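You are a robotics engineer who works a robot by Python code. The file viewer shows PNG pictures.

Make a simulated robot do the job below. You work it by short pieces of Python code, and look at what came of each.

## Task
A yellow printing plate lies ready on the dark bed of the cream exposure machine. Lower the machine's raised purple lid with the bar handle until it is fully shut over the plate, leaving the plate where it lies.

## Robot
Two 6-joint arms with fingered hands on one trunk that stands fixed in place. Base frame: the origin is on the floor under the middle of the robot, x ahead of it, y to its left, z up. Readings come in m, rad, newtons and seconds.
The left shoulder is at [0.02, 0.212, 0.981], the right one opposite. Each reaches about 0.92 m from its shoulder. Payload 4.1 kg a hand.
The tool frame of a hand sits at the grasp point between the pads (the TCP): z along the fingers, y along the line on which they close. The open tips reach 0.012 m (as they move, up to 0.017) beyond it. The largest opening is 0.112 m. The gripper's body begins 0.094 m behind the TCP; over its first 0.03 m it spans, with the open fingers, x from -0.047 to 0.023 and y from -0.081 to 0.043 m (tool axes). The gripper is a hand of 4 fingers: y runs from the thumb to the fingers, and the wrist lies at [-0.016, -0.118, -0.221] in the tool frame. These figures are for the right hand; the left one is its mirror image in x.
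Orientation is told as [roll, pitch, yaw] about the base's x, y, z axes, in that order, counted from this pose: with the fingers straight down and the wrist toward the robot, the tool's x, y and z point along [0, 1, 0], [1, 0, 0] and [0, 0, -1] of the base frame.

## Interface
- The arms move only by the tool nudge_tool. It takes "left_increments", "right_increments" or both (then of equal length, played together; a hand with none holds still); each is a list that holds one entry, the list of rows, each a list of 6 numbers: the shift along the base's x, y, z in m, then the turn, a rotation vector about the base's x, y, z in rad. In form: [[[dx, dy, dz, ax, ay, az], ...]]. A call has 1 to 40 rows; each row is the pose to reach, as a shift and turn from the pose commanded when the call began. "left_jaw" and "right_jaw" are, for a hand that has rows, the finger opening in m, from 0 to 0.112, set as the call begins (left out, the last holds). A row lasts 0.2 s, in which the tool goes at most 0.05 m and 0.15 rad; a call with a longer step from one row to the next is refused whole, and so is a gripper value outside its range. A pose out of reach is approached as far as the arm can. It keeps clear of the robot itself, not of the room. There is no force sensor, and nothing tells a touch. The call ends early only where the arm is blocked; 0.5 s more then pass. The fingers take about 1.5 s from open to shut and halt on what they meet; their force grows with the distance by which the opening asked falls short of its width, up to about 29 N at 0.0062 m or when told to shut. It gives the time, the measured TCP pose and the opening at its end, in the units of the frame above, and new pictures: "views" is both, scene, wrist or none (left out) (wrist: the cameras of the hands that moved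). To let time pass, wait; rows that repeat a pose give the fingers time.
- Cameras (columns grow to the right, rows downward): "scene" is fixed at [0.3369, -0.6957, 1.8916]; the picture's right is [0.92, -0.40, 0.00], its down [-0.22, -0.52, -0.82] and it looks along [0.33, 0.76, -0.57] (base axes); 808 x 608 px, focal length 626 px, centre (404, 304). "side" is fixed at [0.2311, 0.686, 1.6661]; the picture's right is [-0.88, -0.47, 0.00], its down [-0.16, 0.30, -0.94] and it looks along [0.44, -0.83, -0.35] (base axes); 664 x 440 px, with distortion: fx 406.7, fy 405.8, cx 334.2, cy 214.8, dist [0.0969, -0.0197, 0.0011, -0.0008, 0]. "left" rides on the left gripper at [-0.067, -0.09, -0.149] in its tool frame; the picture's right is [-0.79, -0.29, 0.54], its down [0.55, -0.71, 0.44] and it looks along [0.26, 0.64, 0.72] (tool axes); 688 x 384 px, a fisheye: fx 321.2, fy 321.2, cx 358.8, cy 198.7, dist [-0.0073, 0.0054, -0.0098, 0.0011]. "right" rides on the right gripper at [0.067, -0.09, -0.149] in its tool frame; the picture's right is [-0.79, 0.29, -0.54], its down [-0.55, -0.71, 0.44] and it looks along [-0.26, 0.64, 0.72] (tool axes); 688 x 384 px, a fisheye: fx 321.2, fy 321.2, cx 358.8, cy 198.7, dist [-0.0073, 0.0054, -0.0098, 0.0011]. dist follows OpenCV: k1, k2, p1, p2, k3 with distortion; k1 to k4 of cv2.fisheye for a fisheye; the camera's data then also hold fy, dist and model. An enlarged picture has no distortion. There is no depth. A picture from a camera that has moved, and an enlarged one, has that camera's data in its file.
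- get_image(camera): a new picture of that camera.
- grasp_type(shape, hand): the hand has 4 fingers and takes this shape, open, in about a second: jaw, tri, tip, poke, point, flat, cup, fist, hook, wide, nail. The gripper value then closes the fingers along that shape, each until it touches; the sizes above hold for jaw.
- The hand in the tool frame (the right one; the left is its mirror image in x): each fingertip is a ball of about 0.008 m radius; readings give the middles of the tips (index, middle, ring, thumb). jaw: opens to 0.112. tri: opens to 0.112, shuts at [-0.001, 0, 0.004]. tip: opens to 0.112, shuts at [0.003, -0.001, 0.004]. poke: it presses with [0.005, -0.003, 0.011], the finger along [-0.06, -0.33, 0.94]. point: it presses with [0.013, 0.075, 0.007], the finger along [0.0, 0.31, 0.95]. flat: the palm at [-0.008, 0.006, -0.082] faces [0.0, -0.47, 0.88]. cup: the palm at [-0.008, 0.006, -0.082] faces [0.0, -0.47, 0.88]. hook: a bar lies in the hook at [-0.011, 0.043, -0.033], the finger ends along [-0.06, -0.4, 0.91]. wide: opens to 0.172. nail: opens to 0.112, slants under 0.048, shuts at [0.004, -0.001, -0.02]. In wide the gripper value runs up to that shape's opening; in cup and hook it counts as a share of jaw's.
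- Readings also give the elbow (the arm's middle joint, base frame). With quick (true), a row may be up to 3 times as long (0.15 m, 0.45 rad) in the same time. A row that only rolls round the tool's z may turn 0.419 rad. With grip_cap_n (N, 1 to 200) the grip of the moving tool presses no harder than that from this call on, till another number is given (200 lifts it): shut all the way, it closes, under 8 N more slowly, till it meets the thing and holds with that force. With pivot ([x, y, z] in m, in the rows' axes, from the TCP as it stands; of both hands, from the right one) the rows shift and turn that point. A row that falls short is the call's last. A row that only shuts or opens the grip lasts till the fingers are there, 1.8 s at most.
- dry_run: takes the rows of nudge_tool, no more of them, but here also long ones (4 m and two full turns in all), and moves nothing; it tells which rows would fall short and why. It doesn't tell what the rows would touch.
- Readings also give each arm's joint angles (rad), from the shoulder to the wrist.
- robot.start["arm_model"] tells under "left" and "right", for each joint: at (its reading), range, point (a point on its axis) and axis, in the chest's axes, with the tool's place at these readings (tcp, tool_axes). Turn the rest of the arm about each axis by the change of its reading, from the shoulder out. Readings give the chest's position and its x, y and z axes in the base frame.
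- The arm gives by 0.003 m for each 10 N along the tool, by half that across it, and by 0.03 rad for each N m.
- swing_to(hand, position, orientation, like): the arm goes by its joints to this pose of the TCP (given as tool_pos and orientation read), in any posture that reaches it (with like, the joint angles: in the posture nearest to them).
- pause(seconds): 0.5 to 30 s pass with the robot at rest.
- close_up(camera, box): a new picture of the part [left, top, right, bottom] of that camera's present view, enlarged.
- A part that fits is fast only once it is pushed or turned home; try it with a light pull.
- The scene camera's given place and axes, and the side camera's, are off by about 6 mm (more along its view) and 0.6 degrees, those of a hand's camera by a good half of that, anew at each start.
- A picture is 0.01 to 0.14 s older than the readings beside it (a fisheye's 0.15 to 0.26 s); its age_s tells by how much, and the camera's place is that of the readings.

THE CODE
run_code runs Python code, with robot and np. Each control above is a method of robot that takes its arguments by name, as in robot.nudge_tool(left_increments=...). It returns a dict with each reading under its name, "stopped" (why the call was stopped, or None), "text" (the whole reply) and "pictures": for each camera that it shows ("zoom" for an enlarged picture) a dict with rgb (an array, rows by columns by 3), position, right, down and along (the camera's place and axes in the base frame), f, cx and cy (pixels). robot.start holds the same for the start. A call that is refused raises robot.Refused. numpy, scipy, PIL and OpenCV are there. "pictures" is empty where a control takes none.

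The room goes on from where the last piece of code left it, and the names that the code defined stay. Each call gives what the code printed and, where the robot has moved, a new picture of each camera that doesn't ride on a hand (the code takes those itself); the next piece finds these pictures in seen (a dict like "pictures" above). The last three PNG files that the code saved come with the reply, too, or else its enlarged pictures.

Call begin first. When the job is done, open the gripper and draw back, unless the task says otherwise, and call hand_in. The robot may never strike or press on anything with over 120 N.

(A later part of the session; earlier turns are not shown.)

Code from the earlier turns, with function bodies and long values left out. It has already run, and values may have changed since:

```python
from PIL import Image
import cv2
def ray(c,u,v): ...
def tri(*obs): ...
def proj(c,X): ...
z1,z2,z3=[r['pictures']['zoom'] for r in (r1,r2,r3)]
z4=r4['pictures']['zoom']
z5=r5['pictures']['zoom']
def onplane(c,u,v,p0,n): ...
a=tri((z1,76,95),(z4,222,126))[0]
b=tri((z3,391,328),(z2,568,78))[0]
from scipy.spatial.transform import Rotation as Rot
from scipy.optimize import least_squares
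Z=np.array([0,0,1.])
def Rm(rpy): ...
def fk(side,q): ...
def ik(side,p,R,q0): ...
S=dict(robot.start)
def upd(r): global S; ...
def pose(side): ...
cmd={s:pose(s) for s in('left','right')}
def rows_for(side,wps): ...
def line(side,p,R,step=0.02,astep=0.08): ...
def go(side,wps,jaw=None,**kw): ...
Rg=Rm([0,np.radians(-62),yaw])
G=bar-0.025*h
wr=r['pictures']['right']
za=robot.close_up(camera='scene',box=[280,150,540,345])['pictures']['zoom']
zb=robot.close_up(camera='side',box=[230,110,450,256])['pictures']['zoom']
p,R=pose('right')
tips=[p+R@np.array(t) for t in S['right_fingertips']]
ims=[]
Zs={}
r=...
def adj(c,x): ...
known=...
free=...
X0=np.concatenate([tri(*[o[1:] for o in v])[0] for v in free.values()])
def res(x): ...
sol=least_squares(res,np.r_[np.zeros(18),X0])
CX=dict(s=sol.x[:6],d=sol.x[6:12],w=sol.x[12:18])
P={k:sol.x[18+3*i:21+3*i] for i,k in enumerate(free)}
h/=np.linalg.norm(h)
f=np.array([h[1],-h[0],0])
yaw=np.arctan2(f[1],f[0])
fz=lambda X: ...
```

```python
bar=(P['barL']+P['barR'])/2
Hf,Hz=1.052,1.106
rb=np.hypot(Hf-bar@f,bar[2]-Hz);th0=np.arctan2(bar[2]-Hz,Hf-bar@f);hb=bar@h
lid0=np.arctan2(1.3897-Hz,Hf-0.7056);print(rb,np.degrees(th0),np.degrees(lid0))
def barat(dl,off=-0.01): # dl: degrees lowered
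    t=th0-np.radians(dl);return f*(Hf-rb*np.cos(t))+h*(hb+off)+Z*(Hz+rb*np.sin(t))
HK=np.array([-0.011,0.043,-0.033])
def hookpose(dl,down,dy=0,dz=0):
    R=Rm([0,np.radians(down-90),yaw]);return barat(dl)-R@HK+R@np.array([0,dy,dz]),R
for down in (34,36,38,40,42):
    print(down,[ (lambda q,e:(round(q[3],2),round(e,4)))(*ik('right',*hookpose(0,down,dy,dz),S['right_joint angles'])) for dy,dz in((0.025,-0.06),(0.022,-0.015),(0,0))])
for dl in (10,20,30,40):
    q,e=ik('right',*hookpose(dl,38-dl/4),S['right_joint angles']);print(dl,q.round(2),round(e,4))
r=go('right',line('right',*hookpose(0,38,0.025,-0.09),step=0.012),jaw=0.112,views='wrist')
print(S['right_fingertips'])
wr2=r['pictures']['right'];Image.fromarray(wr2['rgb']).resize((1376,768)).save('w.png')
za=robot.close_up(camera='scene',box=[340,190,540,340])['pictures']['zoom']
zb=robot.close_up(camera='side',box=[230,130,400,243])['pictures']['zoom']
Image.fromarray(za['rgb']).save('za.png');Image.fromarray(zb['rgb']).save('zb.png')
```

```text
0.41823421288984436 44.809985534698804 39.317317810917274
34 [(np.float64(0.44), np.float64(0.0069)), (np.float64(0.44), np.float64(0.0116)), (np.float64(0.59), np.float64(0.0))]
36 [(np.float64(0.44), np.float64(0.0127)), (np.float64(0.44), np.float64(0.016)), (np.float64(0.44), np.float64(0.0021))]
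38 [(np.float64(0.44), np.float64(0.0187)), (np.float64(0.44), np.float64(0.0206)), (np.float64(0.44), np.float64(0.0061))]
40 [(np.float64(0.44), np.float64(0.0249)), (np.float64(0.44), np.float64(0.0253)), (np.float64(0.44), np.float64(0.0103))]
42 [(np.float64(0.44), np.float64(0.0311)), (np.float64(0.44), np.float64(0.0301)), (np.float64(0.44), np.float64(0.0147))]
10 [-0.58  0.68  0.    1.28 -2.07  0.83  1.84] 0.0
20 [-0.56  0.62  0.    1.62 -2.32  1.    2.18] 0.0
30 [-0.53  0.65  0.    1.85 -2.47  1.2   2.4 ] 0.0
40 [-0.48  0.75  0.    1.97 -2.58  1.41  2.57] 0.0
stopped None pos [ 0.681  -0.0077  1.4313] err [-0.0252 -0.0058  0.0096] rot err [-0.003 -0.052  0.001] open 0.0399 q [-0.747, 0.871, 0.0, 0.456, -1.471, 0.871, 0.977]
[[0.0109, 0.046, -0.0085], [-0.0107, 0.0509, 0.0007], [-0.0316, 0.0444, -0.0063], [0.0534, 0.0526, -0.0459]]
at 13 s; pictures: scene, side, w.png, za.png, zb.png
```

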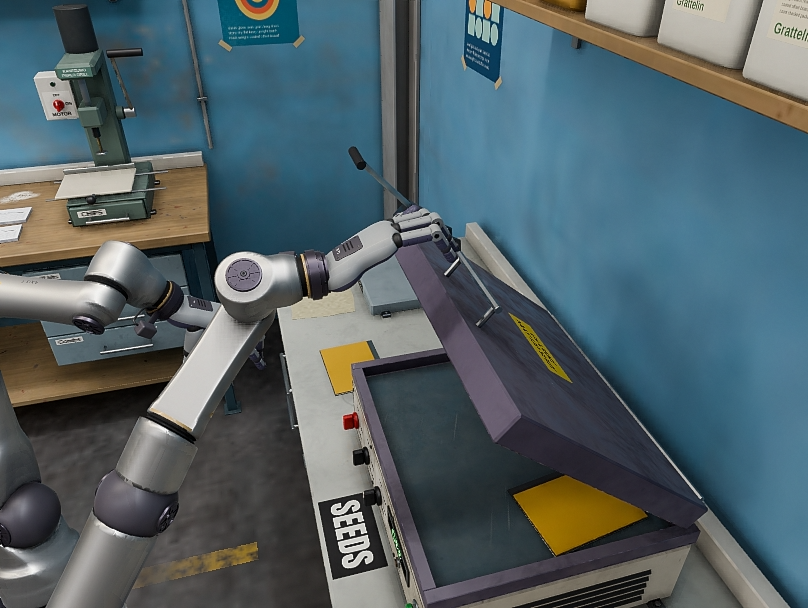

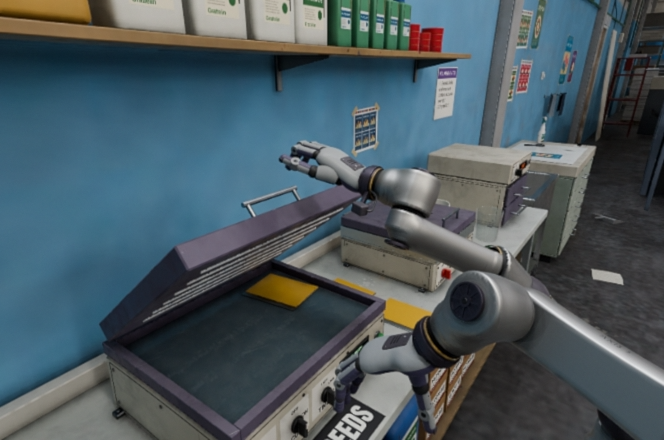

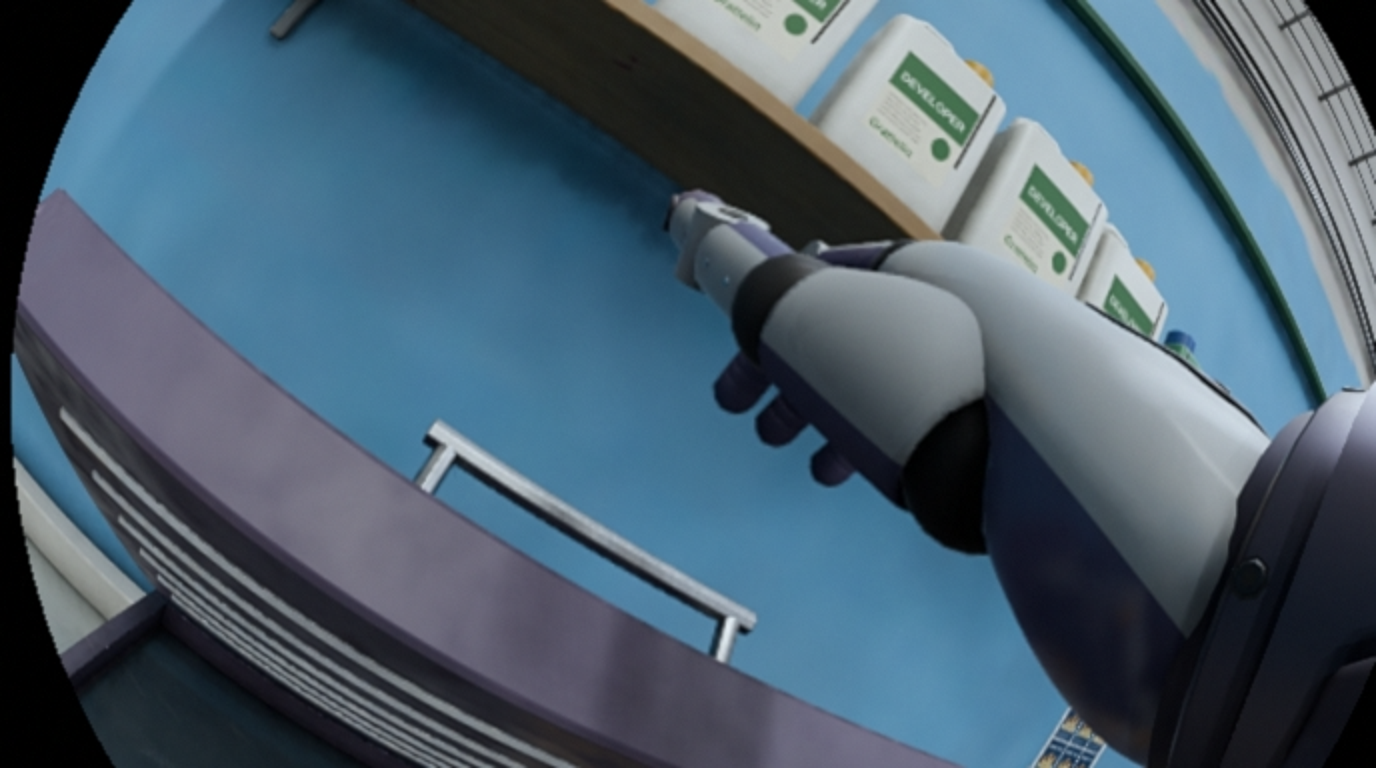

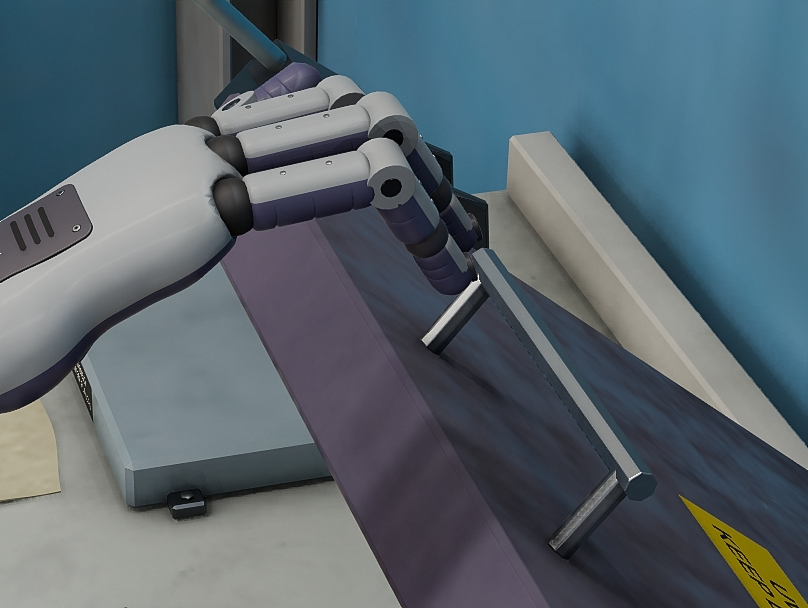

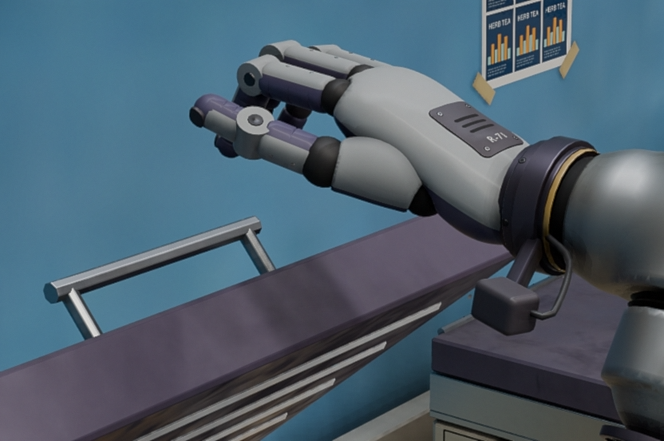

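```python
print(r['text'])
print(robot.dry_run(right_increments=[[[0,0,0,0,0,0]]])['text'])
p,R=pose('right');print([(p+R@np.array(t)).round(4) for t in S['right_fingertips']])
A=adj(za,CX['s']);B=adj(zb,CX['d']);W=adj(wr2,CX['w'])
for t in S['right_fingertips']:
    X=p+R@np.array(t);print(proj(A,X).round(),proj(B,X).round(),(2*proj(W,X)).round())
for n,o in dict(mcp=((B,325,162),(W,785/2,310/2)),cmc=((B,422,197),(W,975/2,480/2))).items():
    X,e=tri(*o);print(n,e,'tool',(R.T@(X-p)).round(4))
for n,uv,x in(('ringPIP',(391,187),-0.042),('ringMCP',(232,206),-0.036)):
    X=onplane(A,*uv,p+R[:,0]*x,R[:,0]);print(n,(R.T@(X-p)).round(4))
print('bar in wrist',2*proj(W,P['barL']),2*proj(W,P['barR']),2*proj(W,P['a']))
for down in (28,30,31,32,33):
    print(down,[ (lambda q,e:(float(round(q[3],2)),float(round(e,4))))(*ik('right',*(lambda p_,R_:(p_-0.015*h,R_))(*hookpose(0,down,dy,dz)),robot.start['right_joint angles'])) for dy,dz in((0.025,-0.06),(0.022,-0.025),(0.012,-0.01),(0,0))])
```

```text
t: 12.8
left_tool_pos: [0.3941, 0.2122, 1.1825]
left_orientation: [0.0, 0.0, -0.001]
left_opening: 0.1117
left_shape: jaw
left_fingertips: [[-0.0116, 0.0628, 0.0043], [0.0115, 0.0633, 0.0041], [0.0341, 0.0644, -0.0005], [-0.001, -0.0638, 0.0022]]
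left_joint angles: [-0.637, -0.115, 0.0, 1.85, -0.7, 1.115, 0.742]
left_elbow: [0.0129, 0.3436, 1.3312]
right_tool_pos: [0.681, -0.0077, 1.4313]
right_orientation: [0.007, -0.96, -0.147]
right_opening: 0.0399
right_shape: hook
right_fingertips: [[0.0109, 0.046, -0.0085], [-0.0107, 0.0509, 0.0007], [-0.0316, 0.0444, -0.0063], [0.0534, 0.0526, -0.0459]]
right_joint angles: [-0.747, 0.871, 0.0, 0.456, -1.471, 0.871, 0.977]
right_elbow: [0.247, -0.088, 1.2518]
right hand out of reach, approached as far as the arm can: row 5 (row 5: the arm is stretched; short by 0.003 m and 0.0 rad)
right joints allow a turn about the tool's z of: [0.0, -0.349]
chest position: [-0.0006, 0.0, 0.9802]
chest axes: [[1.0, -0.0001, 0.0001], [0.0001, 1.0, 0.0001], [-0.0001, -0.0001, 1.0]]
every row is in reach
right fingertips at the last pose, as now bent (base frame): [[0.703, 0.001, 1.474], [0.709, -0.022, 1.473], [0.698, -0.042, 1.471], [0.682, 0.047, 1.501]]
[array([7.0170e-01, 2.0000e-04, 1.4739e+00]), array([ 0.7089, -0.0226,  1.4726]), array([ 0.6966, -0.042 ,  1.4712]), array([0.6811, 0.0459, 1.5009])]
[405. 208.] [234. 144.] [739. 389.]
[454. 236.] [246. 136.] [777. 426.]
[447. 273.] [284. 134.] [832. 465.]
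[298.  95.] [214. 114.] [700. 225.]
mcp [0.0006, 0.0006] tool [ 0.035   0.0044 -0.0782]
cmc [0.0007, 0.0007] tool [ 0.0104 -0.0323 -0.1034]
ringPIP [-0.042   0.0641 -0.0502]
ringMCP [-0.036   0.0323 -0.0909]
bar in wrist [433.52391945 426.60164597] [755.32081691 625.22522377] [ 60.42475092 187.47293106]
28 [(0.88, 0.0), (0.76, 0.0), (0.8, 0.0), (0.88, 0.0)]
30 [(0.79, 0.0), (0.67, 0.0), (0.75, 0.0), (0.85, 0.0)]
31 [(0.74, 0.0), (0.6, 0.0), (0.71, 0.0), (0.83, 0.0)]
32 [(0.67, 0.0), (0.43, 0.0), (0.67, 0.0), (0.81, 0.0)]
33 [(0.57, 0.0), (0.44, 0.0023), (0.61, 0.0), (0.78, 0.0)]
at 13 s; pictures: scene, side
```

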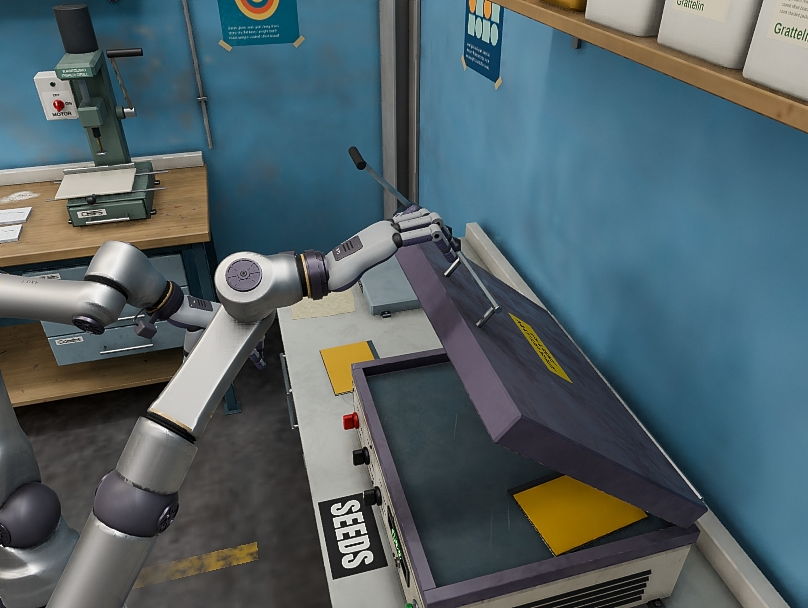

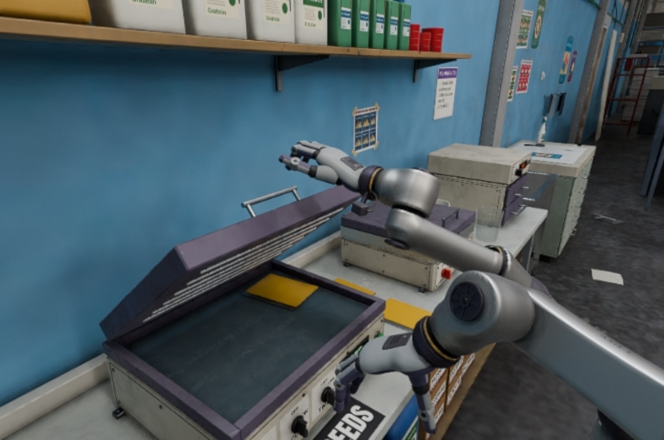

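```python
cmd['right']=pose('right')
OFF=-0.025
def hook2(dl,by,bz,down=30):
    R=Rm([0,np.radians(down-90),yaw]);return barat(dl,OFF)-R@np.array([-0.011,by,bz]),R
w=line('right',*hook2(0,0.012,0.02),step=0.01)
print(robot.dry_run(right_increments=[rows_for('right',w+[hook2(0,0.018,-0.008),hook2(0,0.036,-0.024),hook2(15,0.041,-0.036)])])['text'])
RL=Rm([0,np.radians(-68),yaw])
def catch(dl):
    e=lambda d:np.array([Hf-0.45*np.cos(np.radians(33.5-d)),Hz+0.45*np.sin(np.radians(33.5-d))])
    q=np.array([0.705,1.252])+e(dl)-e(0);return f*q[0]+h*0.31+Z*q[1],RL
wl=line('left',catch(0)[0]-0.13*f,RL,step=0.025,astep=0.1)
print(robot.dry_run(left_increments=[rows_for('left',wl+[catch(0),catch(8),catch(15)])])['text'])
for dl in (0,8,15):print(ik('left',*catch(dl),robot.start['left_joint angles']))
```

```text
every row is in reach
right fingertips at the last pose, as now bent (base frame): [[0.723, -0.007, 1.304], [0.729, -0.031, 1.305], [0.718, -0.05, 1.302], [0.7, 0.039, 1.329]]
left hand would fall short: row 8, 9, 10, 11, 12, 13, 14, 15 (row 8: joint 4 at its end (1 is at the shoulder); short by 0.013 m and 0.07 rad; another posture of the arm reaches the last pose)
left fingertips at the last pose, as now bent (base frame): [[0.716, 0.197, 1.204], [0.72, 0.22, 1.204], [0.72, 0.243, 1.206], [0.669, 0.216, 1.087]]
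(array([-0.21558897,  0.4691834 ,  0.        ,  1.48105315, -0.01532427,
       -0.57682377, -0.33908232]), np.float64(6.168390831396745e-12))
(array([-0.17960324,  0.43284245,  0.        ,  1.74126463, -0.06077718,
       -0.80174939, -0.30257661]), np.float64(2.884600780357429e-13))
(array([-0.14054485,  0.44994851,  0.        ,  1.91194305, -0.09801192,
       -0.99129994, -0.2833908 ]), np.float64(2.3331379408975314e-13))
at 13 s; pictures: scene, side
```

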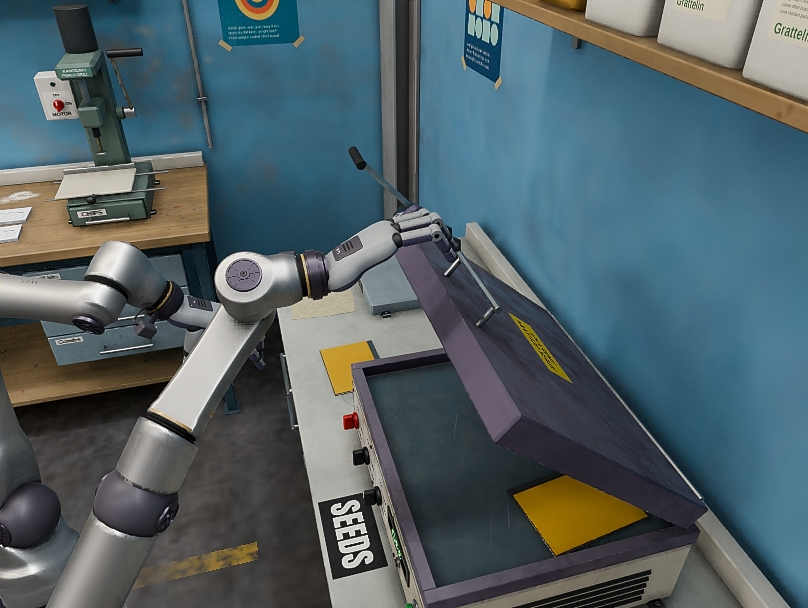

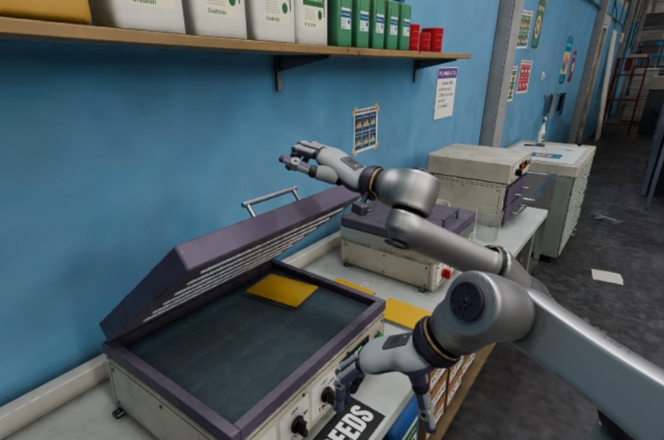

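```python
pl=catch(0)[0]-0.17*f
ql,e=ik('left',pl,RL,[-0.2,0.4,0,1.8,0,-0.8,-0.3]);print(pl,ql.round(2),e)
q0=np.array(S['left_joint angles'])
for s in np.linspace(0,1,9):print(fk('left',q0+(ql-q0)*s)[0].round(3))
```

```text
[0.5736517  0.23075687 1.252     ] [-0.26  0.03  0.    2.09  0.05 -0.74 -0.4 ] 2.954646861263716e-13
[0.394 0.212 1.183]
[0.418 0.178 1.175]
[0.443 0.149 1.174]
[0.468 0.129 1.18 ]
[0.494 0.121 1.192]
[0.52  0.127 1.208]
[0.544 0.147 1.225]
[0.563 0.182 1.24 ]
[0.574 0.231 1.252]
at 13 s; pictures: none, as the robot has not moved
```

```python
go('left',[cmd['left']],jaw=0.01)
r=upd(robot.swing_to(hand='left',position=[float(x) for x in pl],orientation=[0,float(np.radians(-68)),float(yaw)],like=[float(x) for x in ql]))
print(r['stopped'],r['left_tool_pos'],r['left_orientation'],r['left_joint angles']);cmd['left']=(pl,RL)
r=go('right',line('right',*hook2(0,0.012,0.02),step=0.01),views='wrist')
def look(sb=[380,200,600,365],db=[170,130,420,296],names=('za.png','zb.png')):
    A=robot.close_up(camera='scene',box=sb)['pictures']['zoom'];B=robot.close_up(camera='side',box=db)['pictures']['zoom']
    Image.fromarray(A['rgb']).save(names[0]);Image.fromarray(B['rgb']).save(names[1]);return adj(A,CX['s']),adj(B,CX['d'])
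def wr_(r):
    ims=[r['pictures'][k]['rgb'] for k in('right','left') if k in r['pictures']]
    im=Image.fromarray(np.vstack(ims));im.resize((im.width*2,im.height*2) if len(ims)==1 else (int(im.width*1.5),int(im.height*1.5))).save('w.png')
wr_(r);A,B=look()
```

```text
stopped None pos [0.3942 0.2124 1.1825] err [0. 0. 0.] rot err [0. 0. 0.] open 0.0102 q [-0.637, -0.113, 0.0, 1.85, -0.698, 1.115, 0.742]
None [0.5736, 0.232, 1.2511] [-0.004, -1.182, -0.138] [-0.26, 0.026, 0.0, 2.089, 0.054, -0.74, -0.398]
stopped None pos [ 0.7381 -0.0212  1.4009] err [0.0017 0.0002 0.0005] rot err [-0.002 -0.004 -0.002] open 0.0399 q [-0.614, 0.859, 0.0, 0.656, -1.763, 0.71, 1.33]
at 20 s; pictures: scene, side, w.png, za.png, zb.png
```

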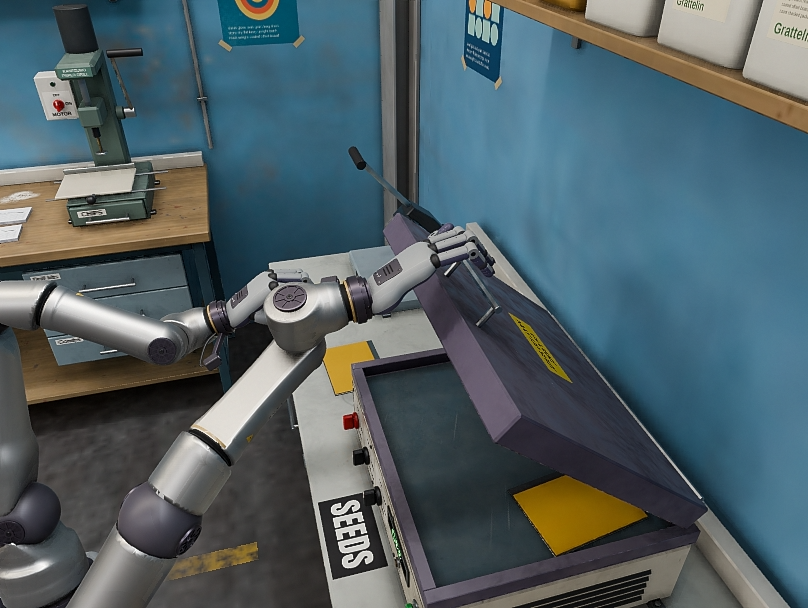

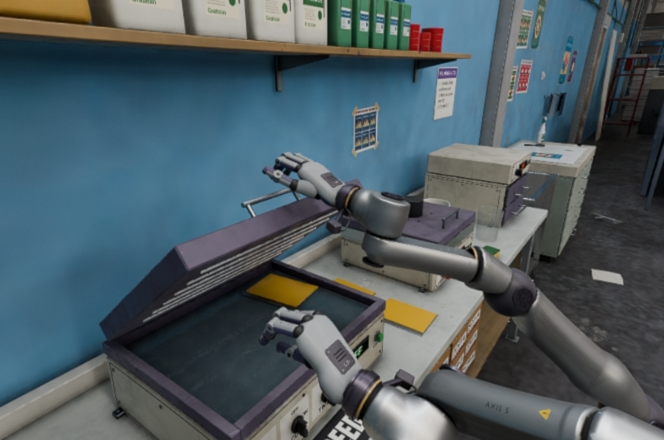

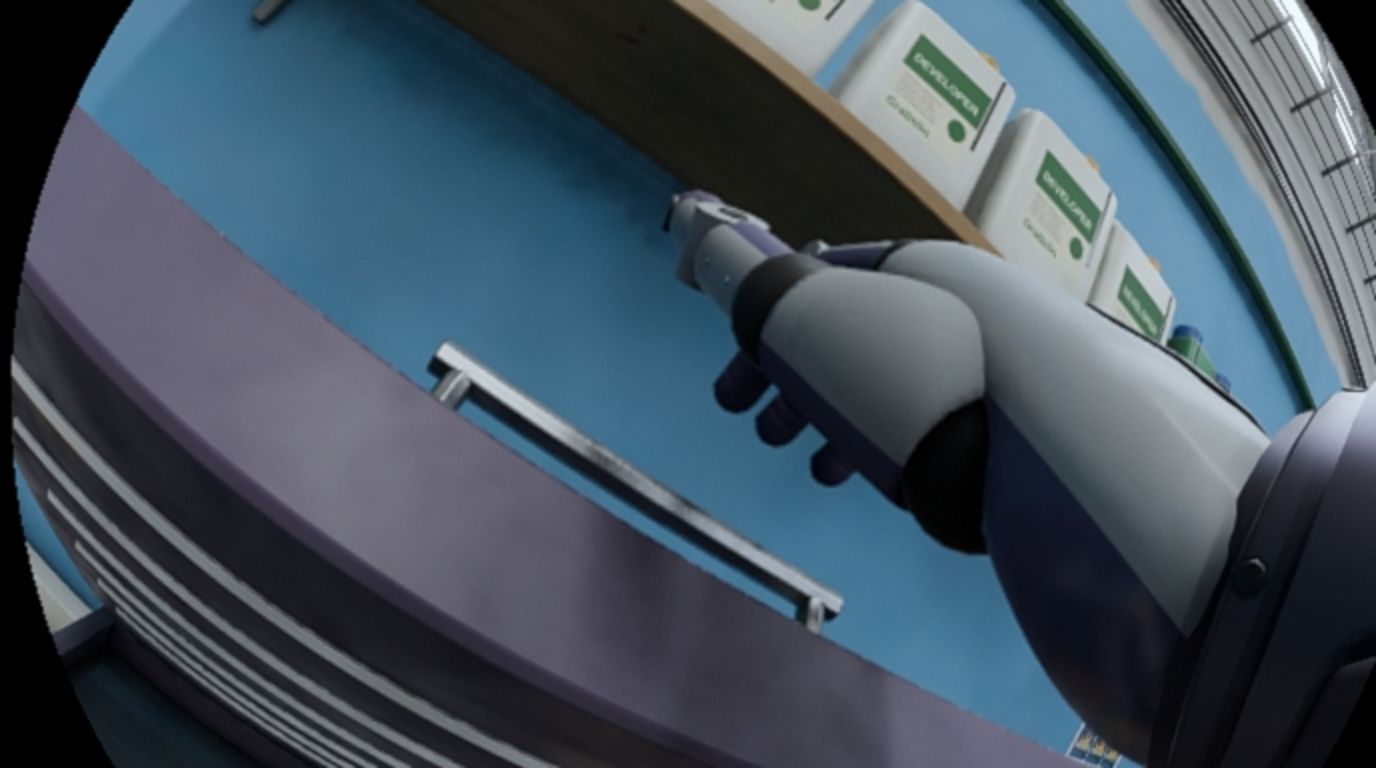

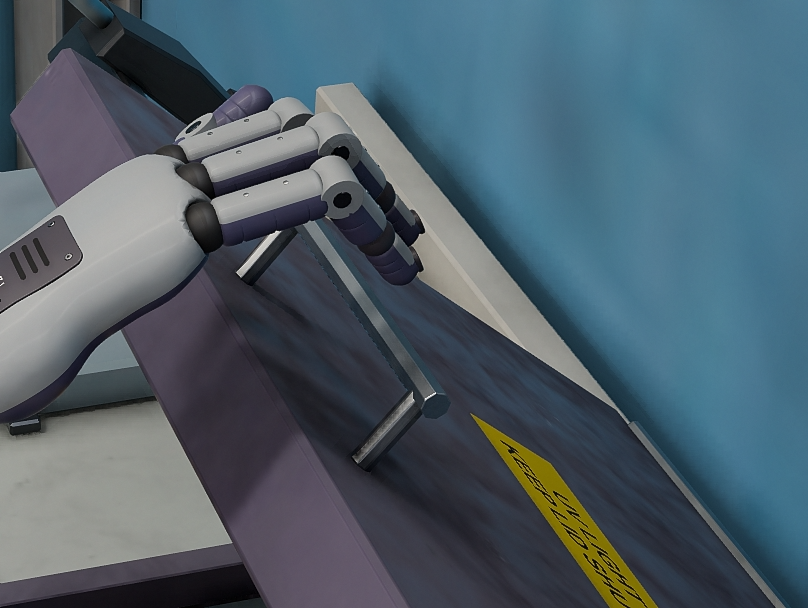

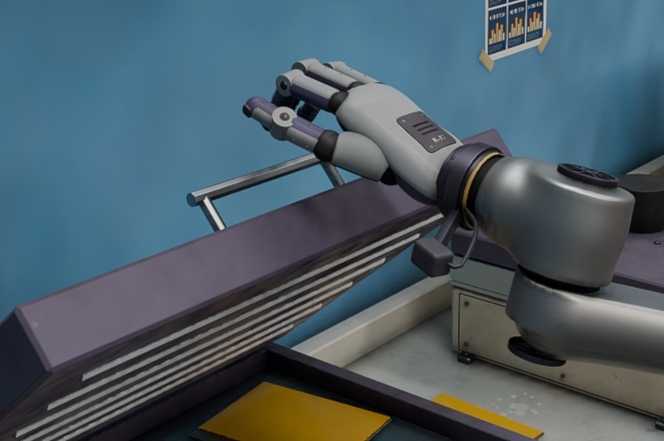

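```python
W=adj(r['pictures']['right'],CX['w']);print(2*proj(W,P['barL']),2*proj(W,P['barR']))
go('left',line('left',*catch(0),step=0.015))
go('right',line('right',*hook2(0,0.02,-0.010),step=0.006))
r=go('right',line('right',*hook2(0,0.034,-0.023),step=0.004),views='wrist');print(S['right_fingertips'])
r['pictures'].update(robot.get_image(camera='left')['pictures'])
wr_(r);A,B=look(db=[150,150,420,350])
```

```text
[439.97171664 349.10779904] [838.109503   607.78699297]
stopped None pos [0.7423 0.2057 1.2529] err [ 0.0004 -0.0009  0.0009] rot err [-0.     0.005  0.004] open 0.0098 q [-0.216, 0.468, 0.0, 1.48, -0.005, -0.571, -0.347]
stopped None pos [ 0.7588 -0.0244  1.3784] err [ 0.0006  0.0001 -0.    ] rot err [-0.002 -0.004 -0.002] open 0.0399 q [-0.574, 0.899, 0.0, 0.639, -1.798, 0.675, 1.377]
stopped None pos [ 0.7653 -0.0238  1.3604] err [0.0029 0.0013 0.0006] rot err [-0.002 -0.004 -0.001] open 0.0399 q [-0.55, 0.859, 0.0, 0.777, -1.925, 0.681, 1.538]
[[0.0109, 0.046, -0.0085], [-0.0107, 0.0509, 0.0007], [-0.0316, 0.0444, -0.0063], [0.0534, 0.0526, -0.0459]]
at 26 s; pictures: scene, side, w.png, za.png, zb.png
```

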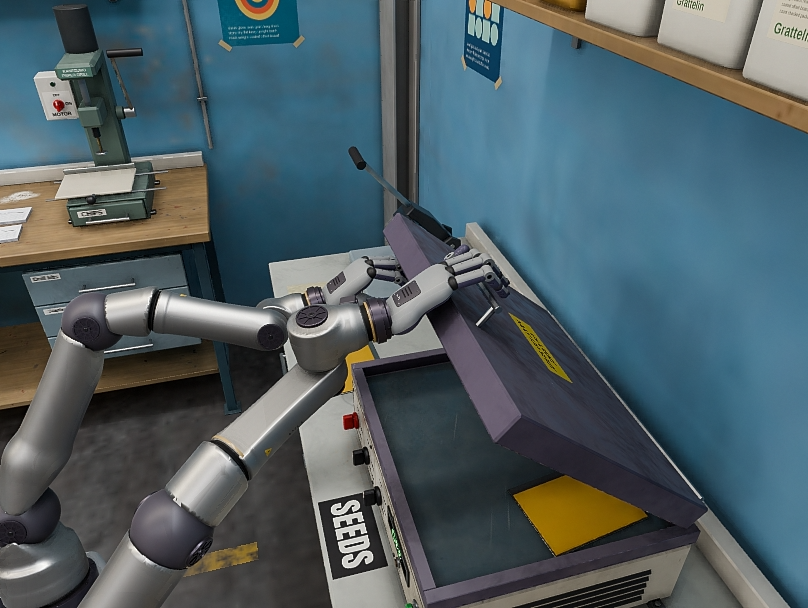

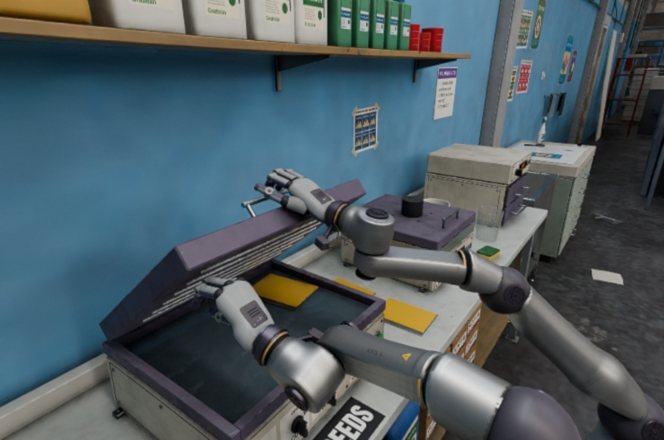

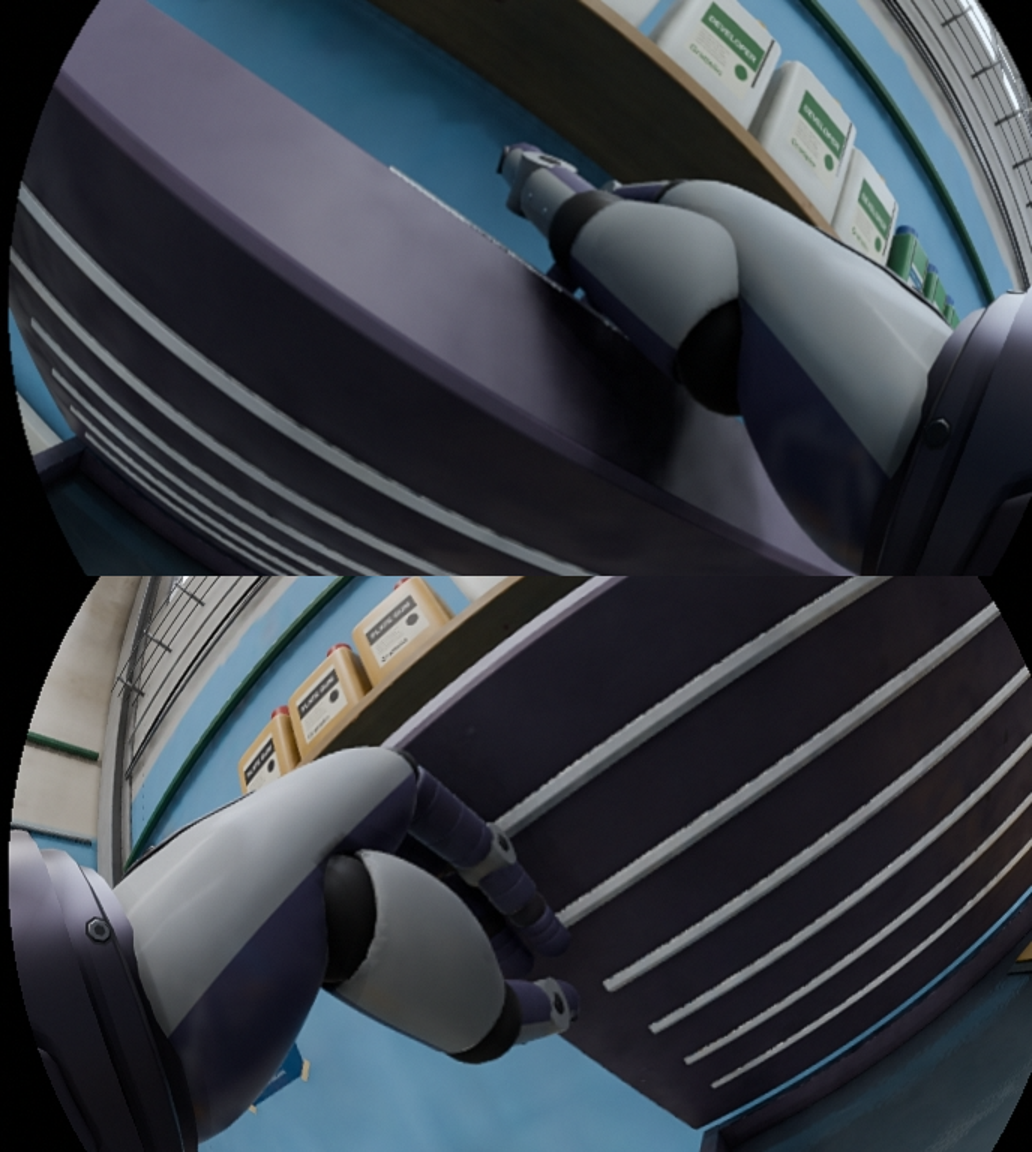

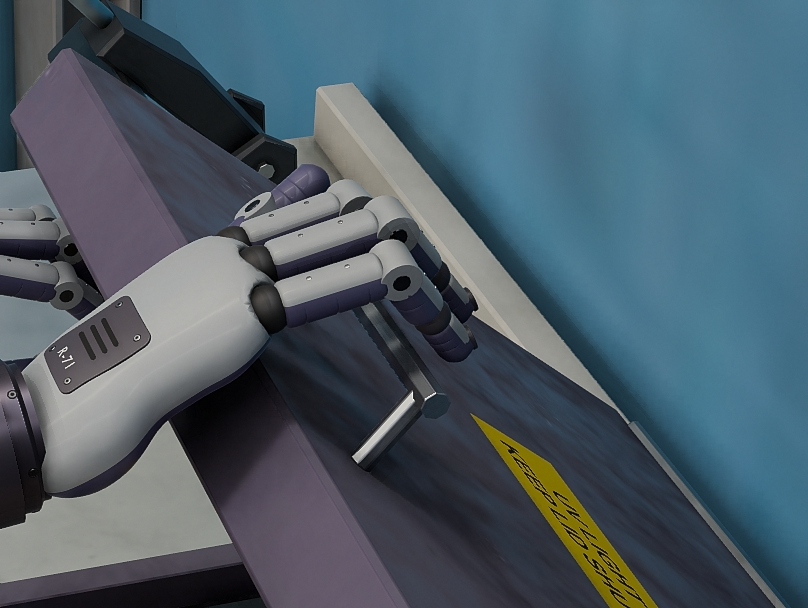

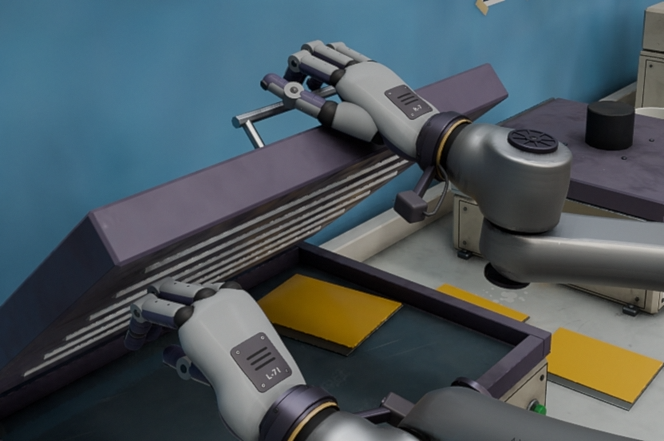

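```python
def hk(dl): return hook2(dl,np.interp(dl,[0,10,20,30],[.034,.040,.043,.044]),np.interp(dl,[0,10,20,30],[-.023,-.033,-.040,-.044]))
def both(wr,wl,**kw):
    r=upd(robot.nudge_tool(right_increments=[rows_for('right',wr)],left_increments=[rows_for('left',wl)],**kw));cmd['right']=wr[-1];cmd['left']=wl[-1]
    for s in cmd:
        p,R=pose(s);print(s,r['stopped'],p,'err',(p-cmd[s][0]).round(4),Rot.from_matrix(R@cmd[s][1].T).as_rotvec().round(3))
    print(r['right_fingertips']);return r
def corner(dl,hh=-0.1721):
    t=lid0-np.radians(dl);return f*(Hf-0.4478*np.cos(t))+h*hh+Z*(Hz+0.4478*np.sin(t))
def ticks(A,name,dls,hh=-0.1721):
    im=A['rgb'].copy()
    for d in dls:
        u,v=proj(A,corner(d,hh));cv2.circle(im,(int(round(u)),int(round(v))),2,(0,255,0),-1);cv2.putText(im,str(d),(int(u)+6,int(v)+4),0,0.4,(0,255,0),1)
    Image.fromarray(im).save(name)
ds=np.arange(0.5,5.01,0.5)
r=both([hk(d) for d in ds],[catch(d) for d in ds],views='wrist')
wr_(r);A,B=look(sb=[360,230,700,485],db=[150,150,420,350]);ticks(A,'za.png',range(0,12,2))
```

```text
left None [0.7219 0.2109 1.2199] err [-0.      0.0014  0.0016] [-0.     0.002  0.005]
right None [ 0.7403 -0.0229  1.3307] err [-0.0006 -0.0009  0.003 ] [-0.003 -0.005  0.   ]
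[[0.011, 0.0452, -0.0083], [-0.0107, 0.0509, 0.0007], [-0.0316, 0.0444, -0.0063], [0.0555, 0.0531, -0.0458]]
at 28 s; pictures: scene, side, w.png, zb.png, za.png
```

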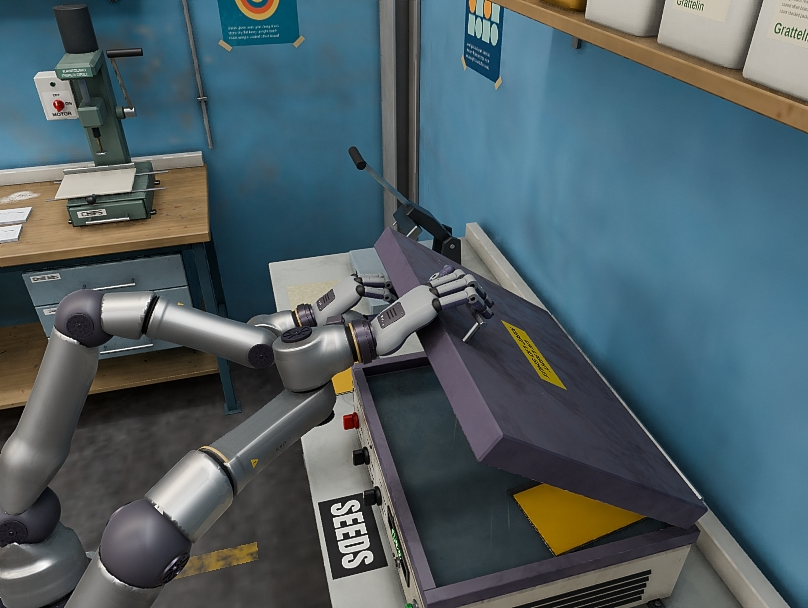

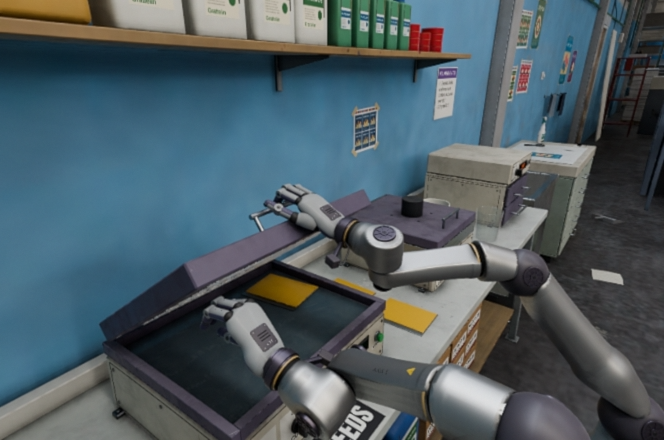

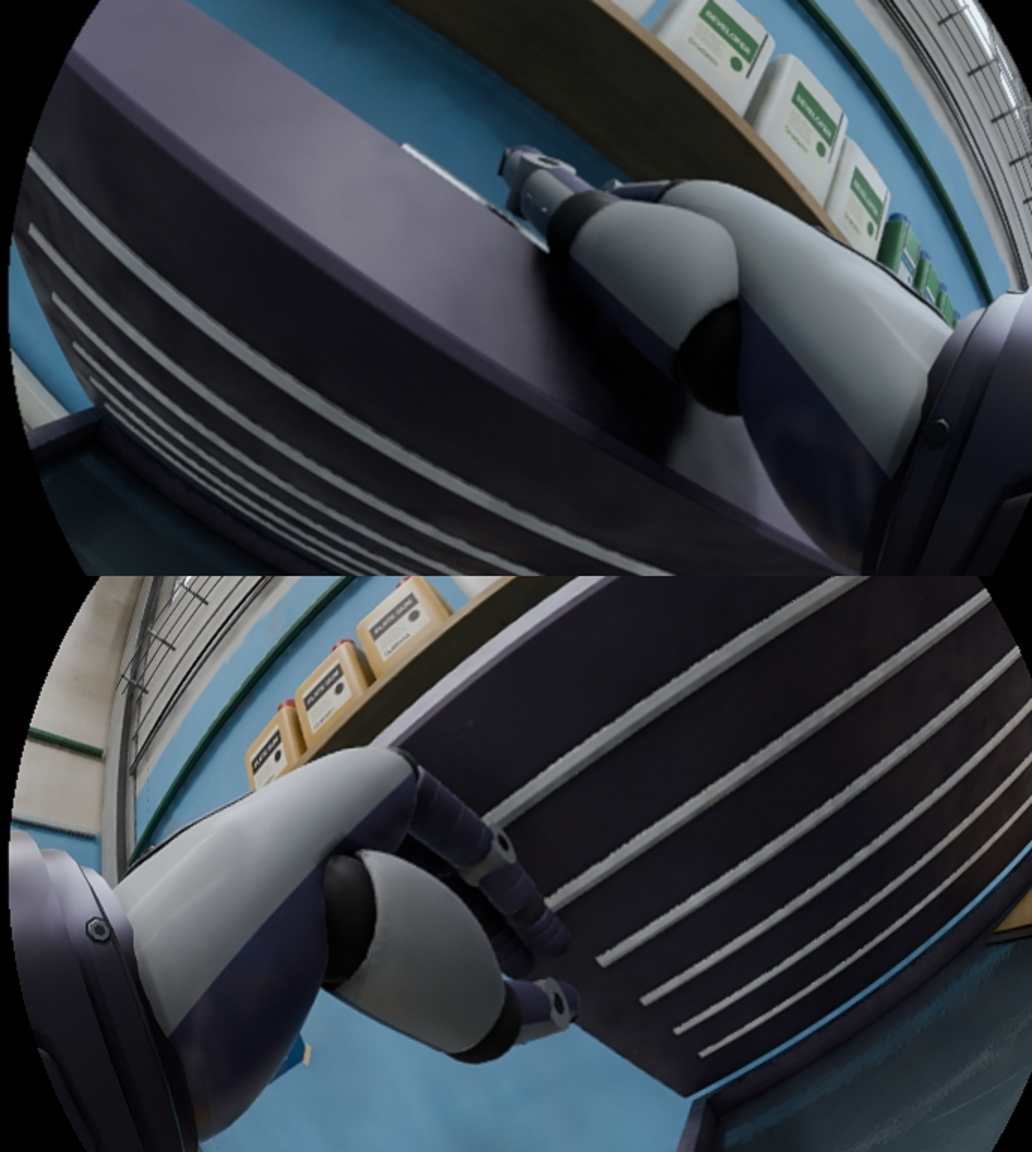

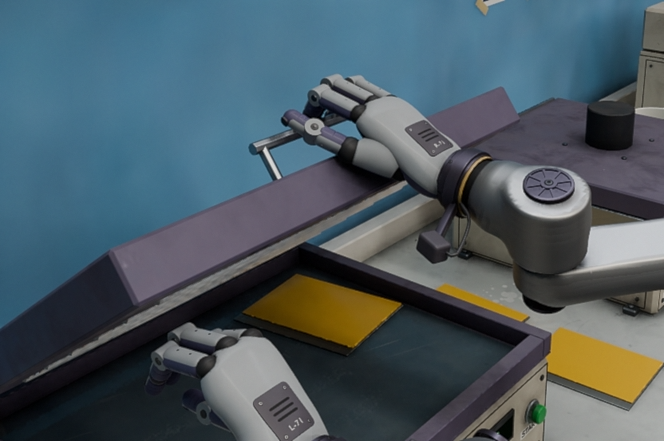

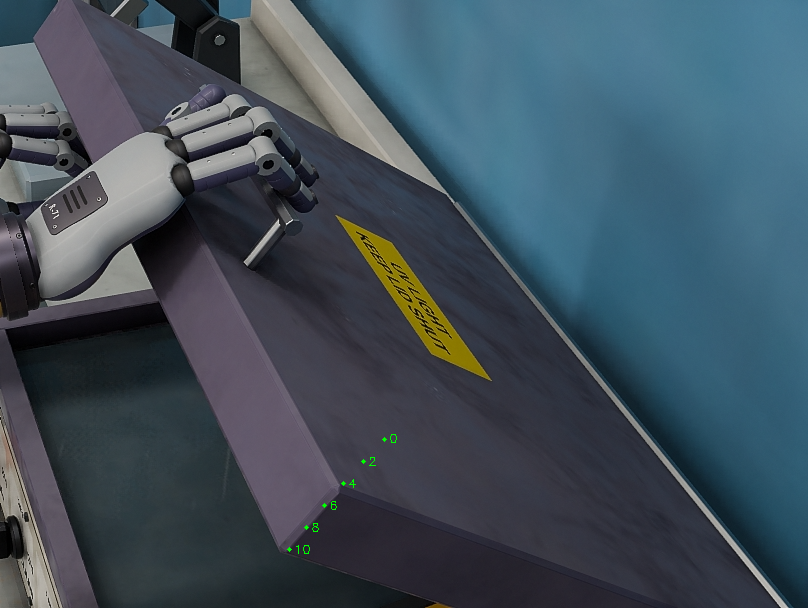

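```python
ds=np.arange(5.625,15.01,0.625)
r=both([hk(d) for d in ds],[catch(d) for d in ds],views='wrist')
wr_(r);A,B=look(sb=[330,260,700,540],db=[150,170,420,370]);ticks(A,'za.png',range(8,22,2))
```

```text
left None [0.6897 0.2133 1.1465] err [-0.0012 -0.0006  0.0001] [-0.001  0.001  0.004]
right None [ 0.7047 -0.0156  1.2636] err [-0.      0.0012  0.0039] [ 0.    -0.006  0.002]
[[0.0116, 0.0462, -0.0065], [-0.0107, 0.0509, 0.0007], [-0.0332, 0.0438, -0.0061], [0.0539, 0.0534, -0.0461]]
at 32 s; pictures: scene, side, w.png, zb.png, za.png
```

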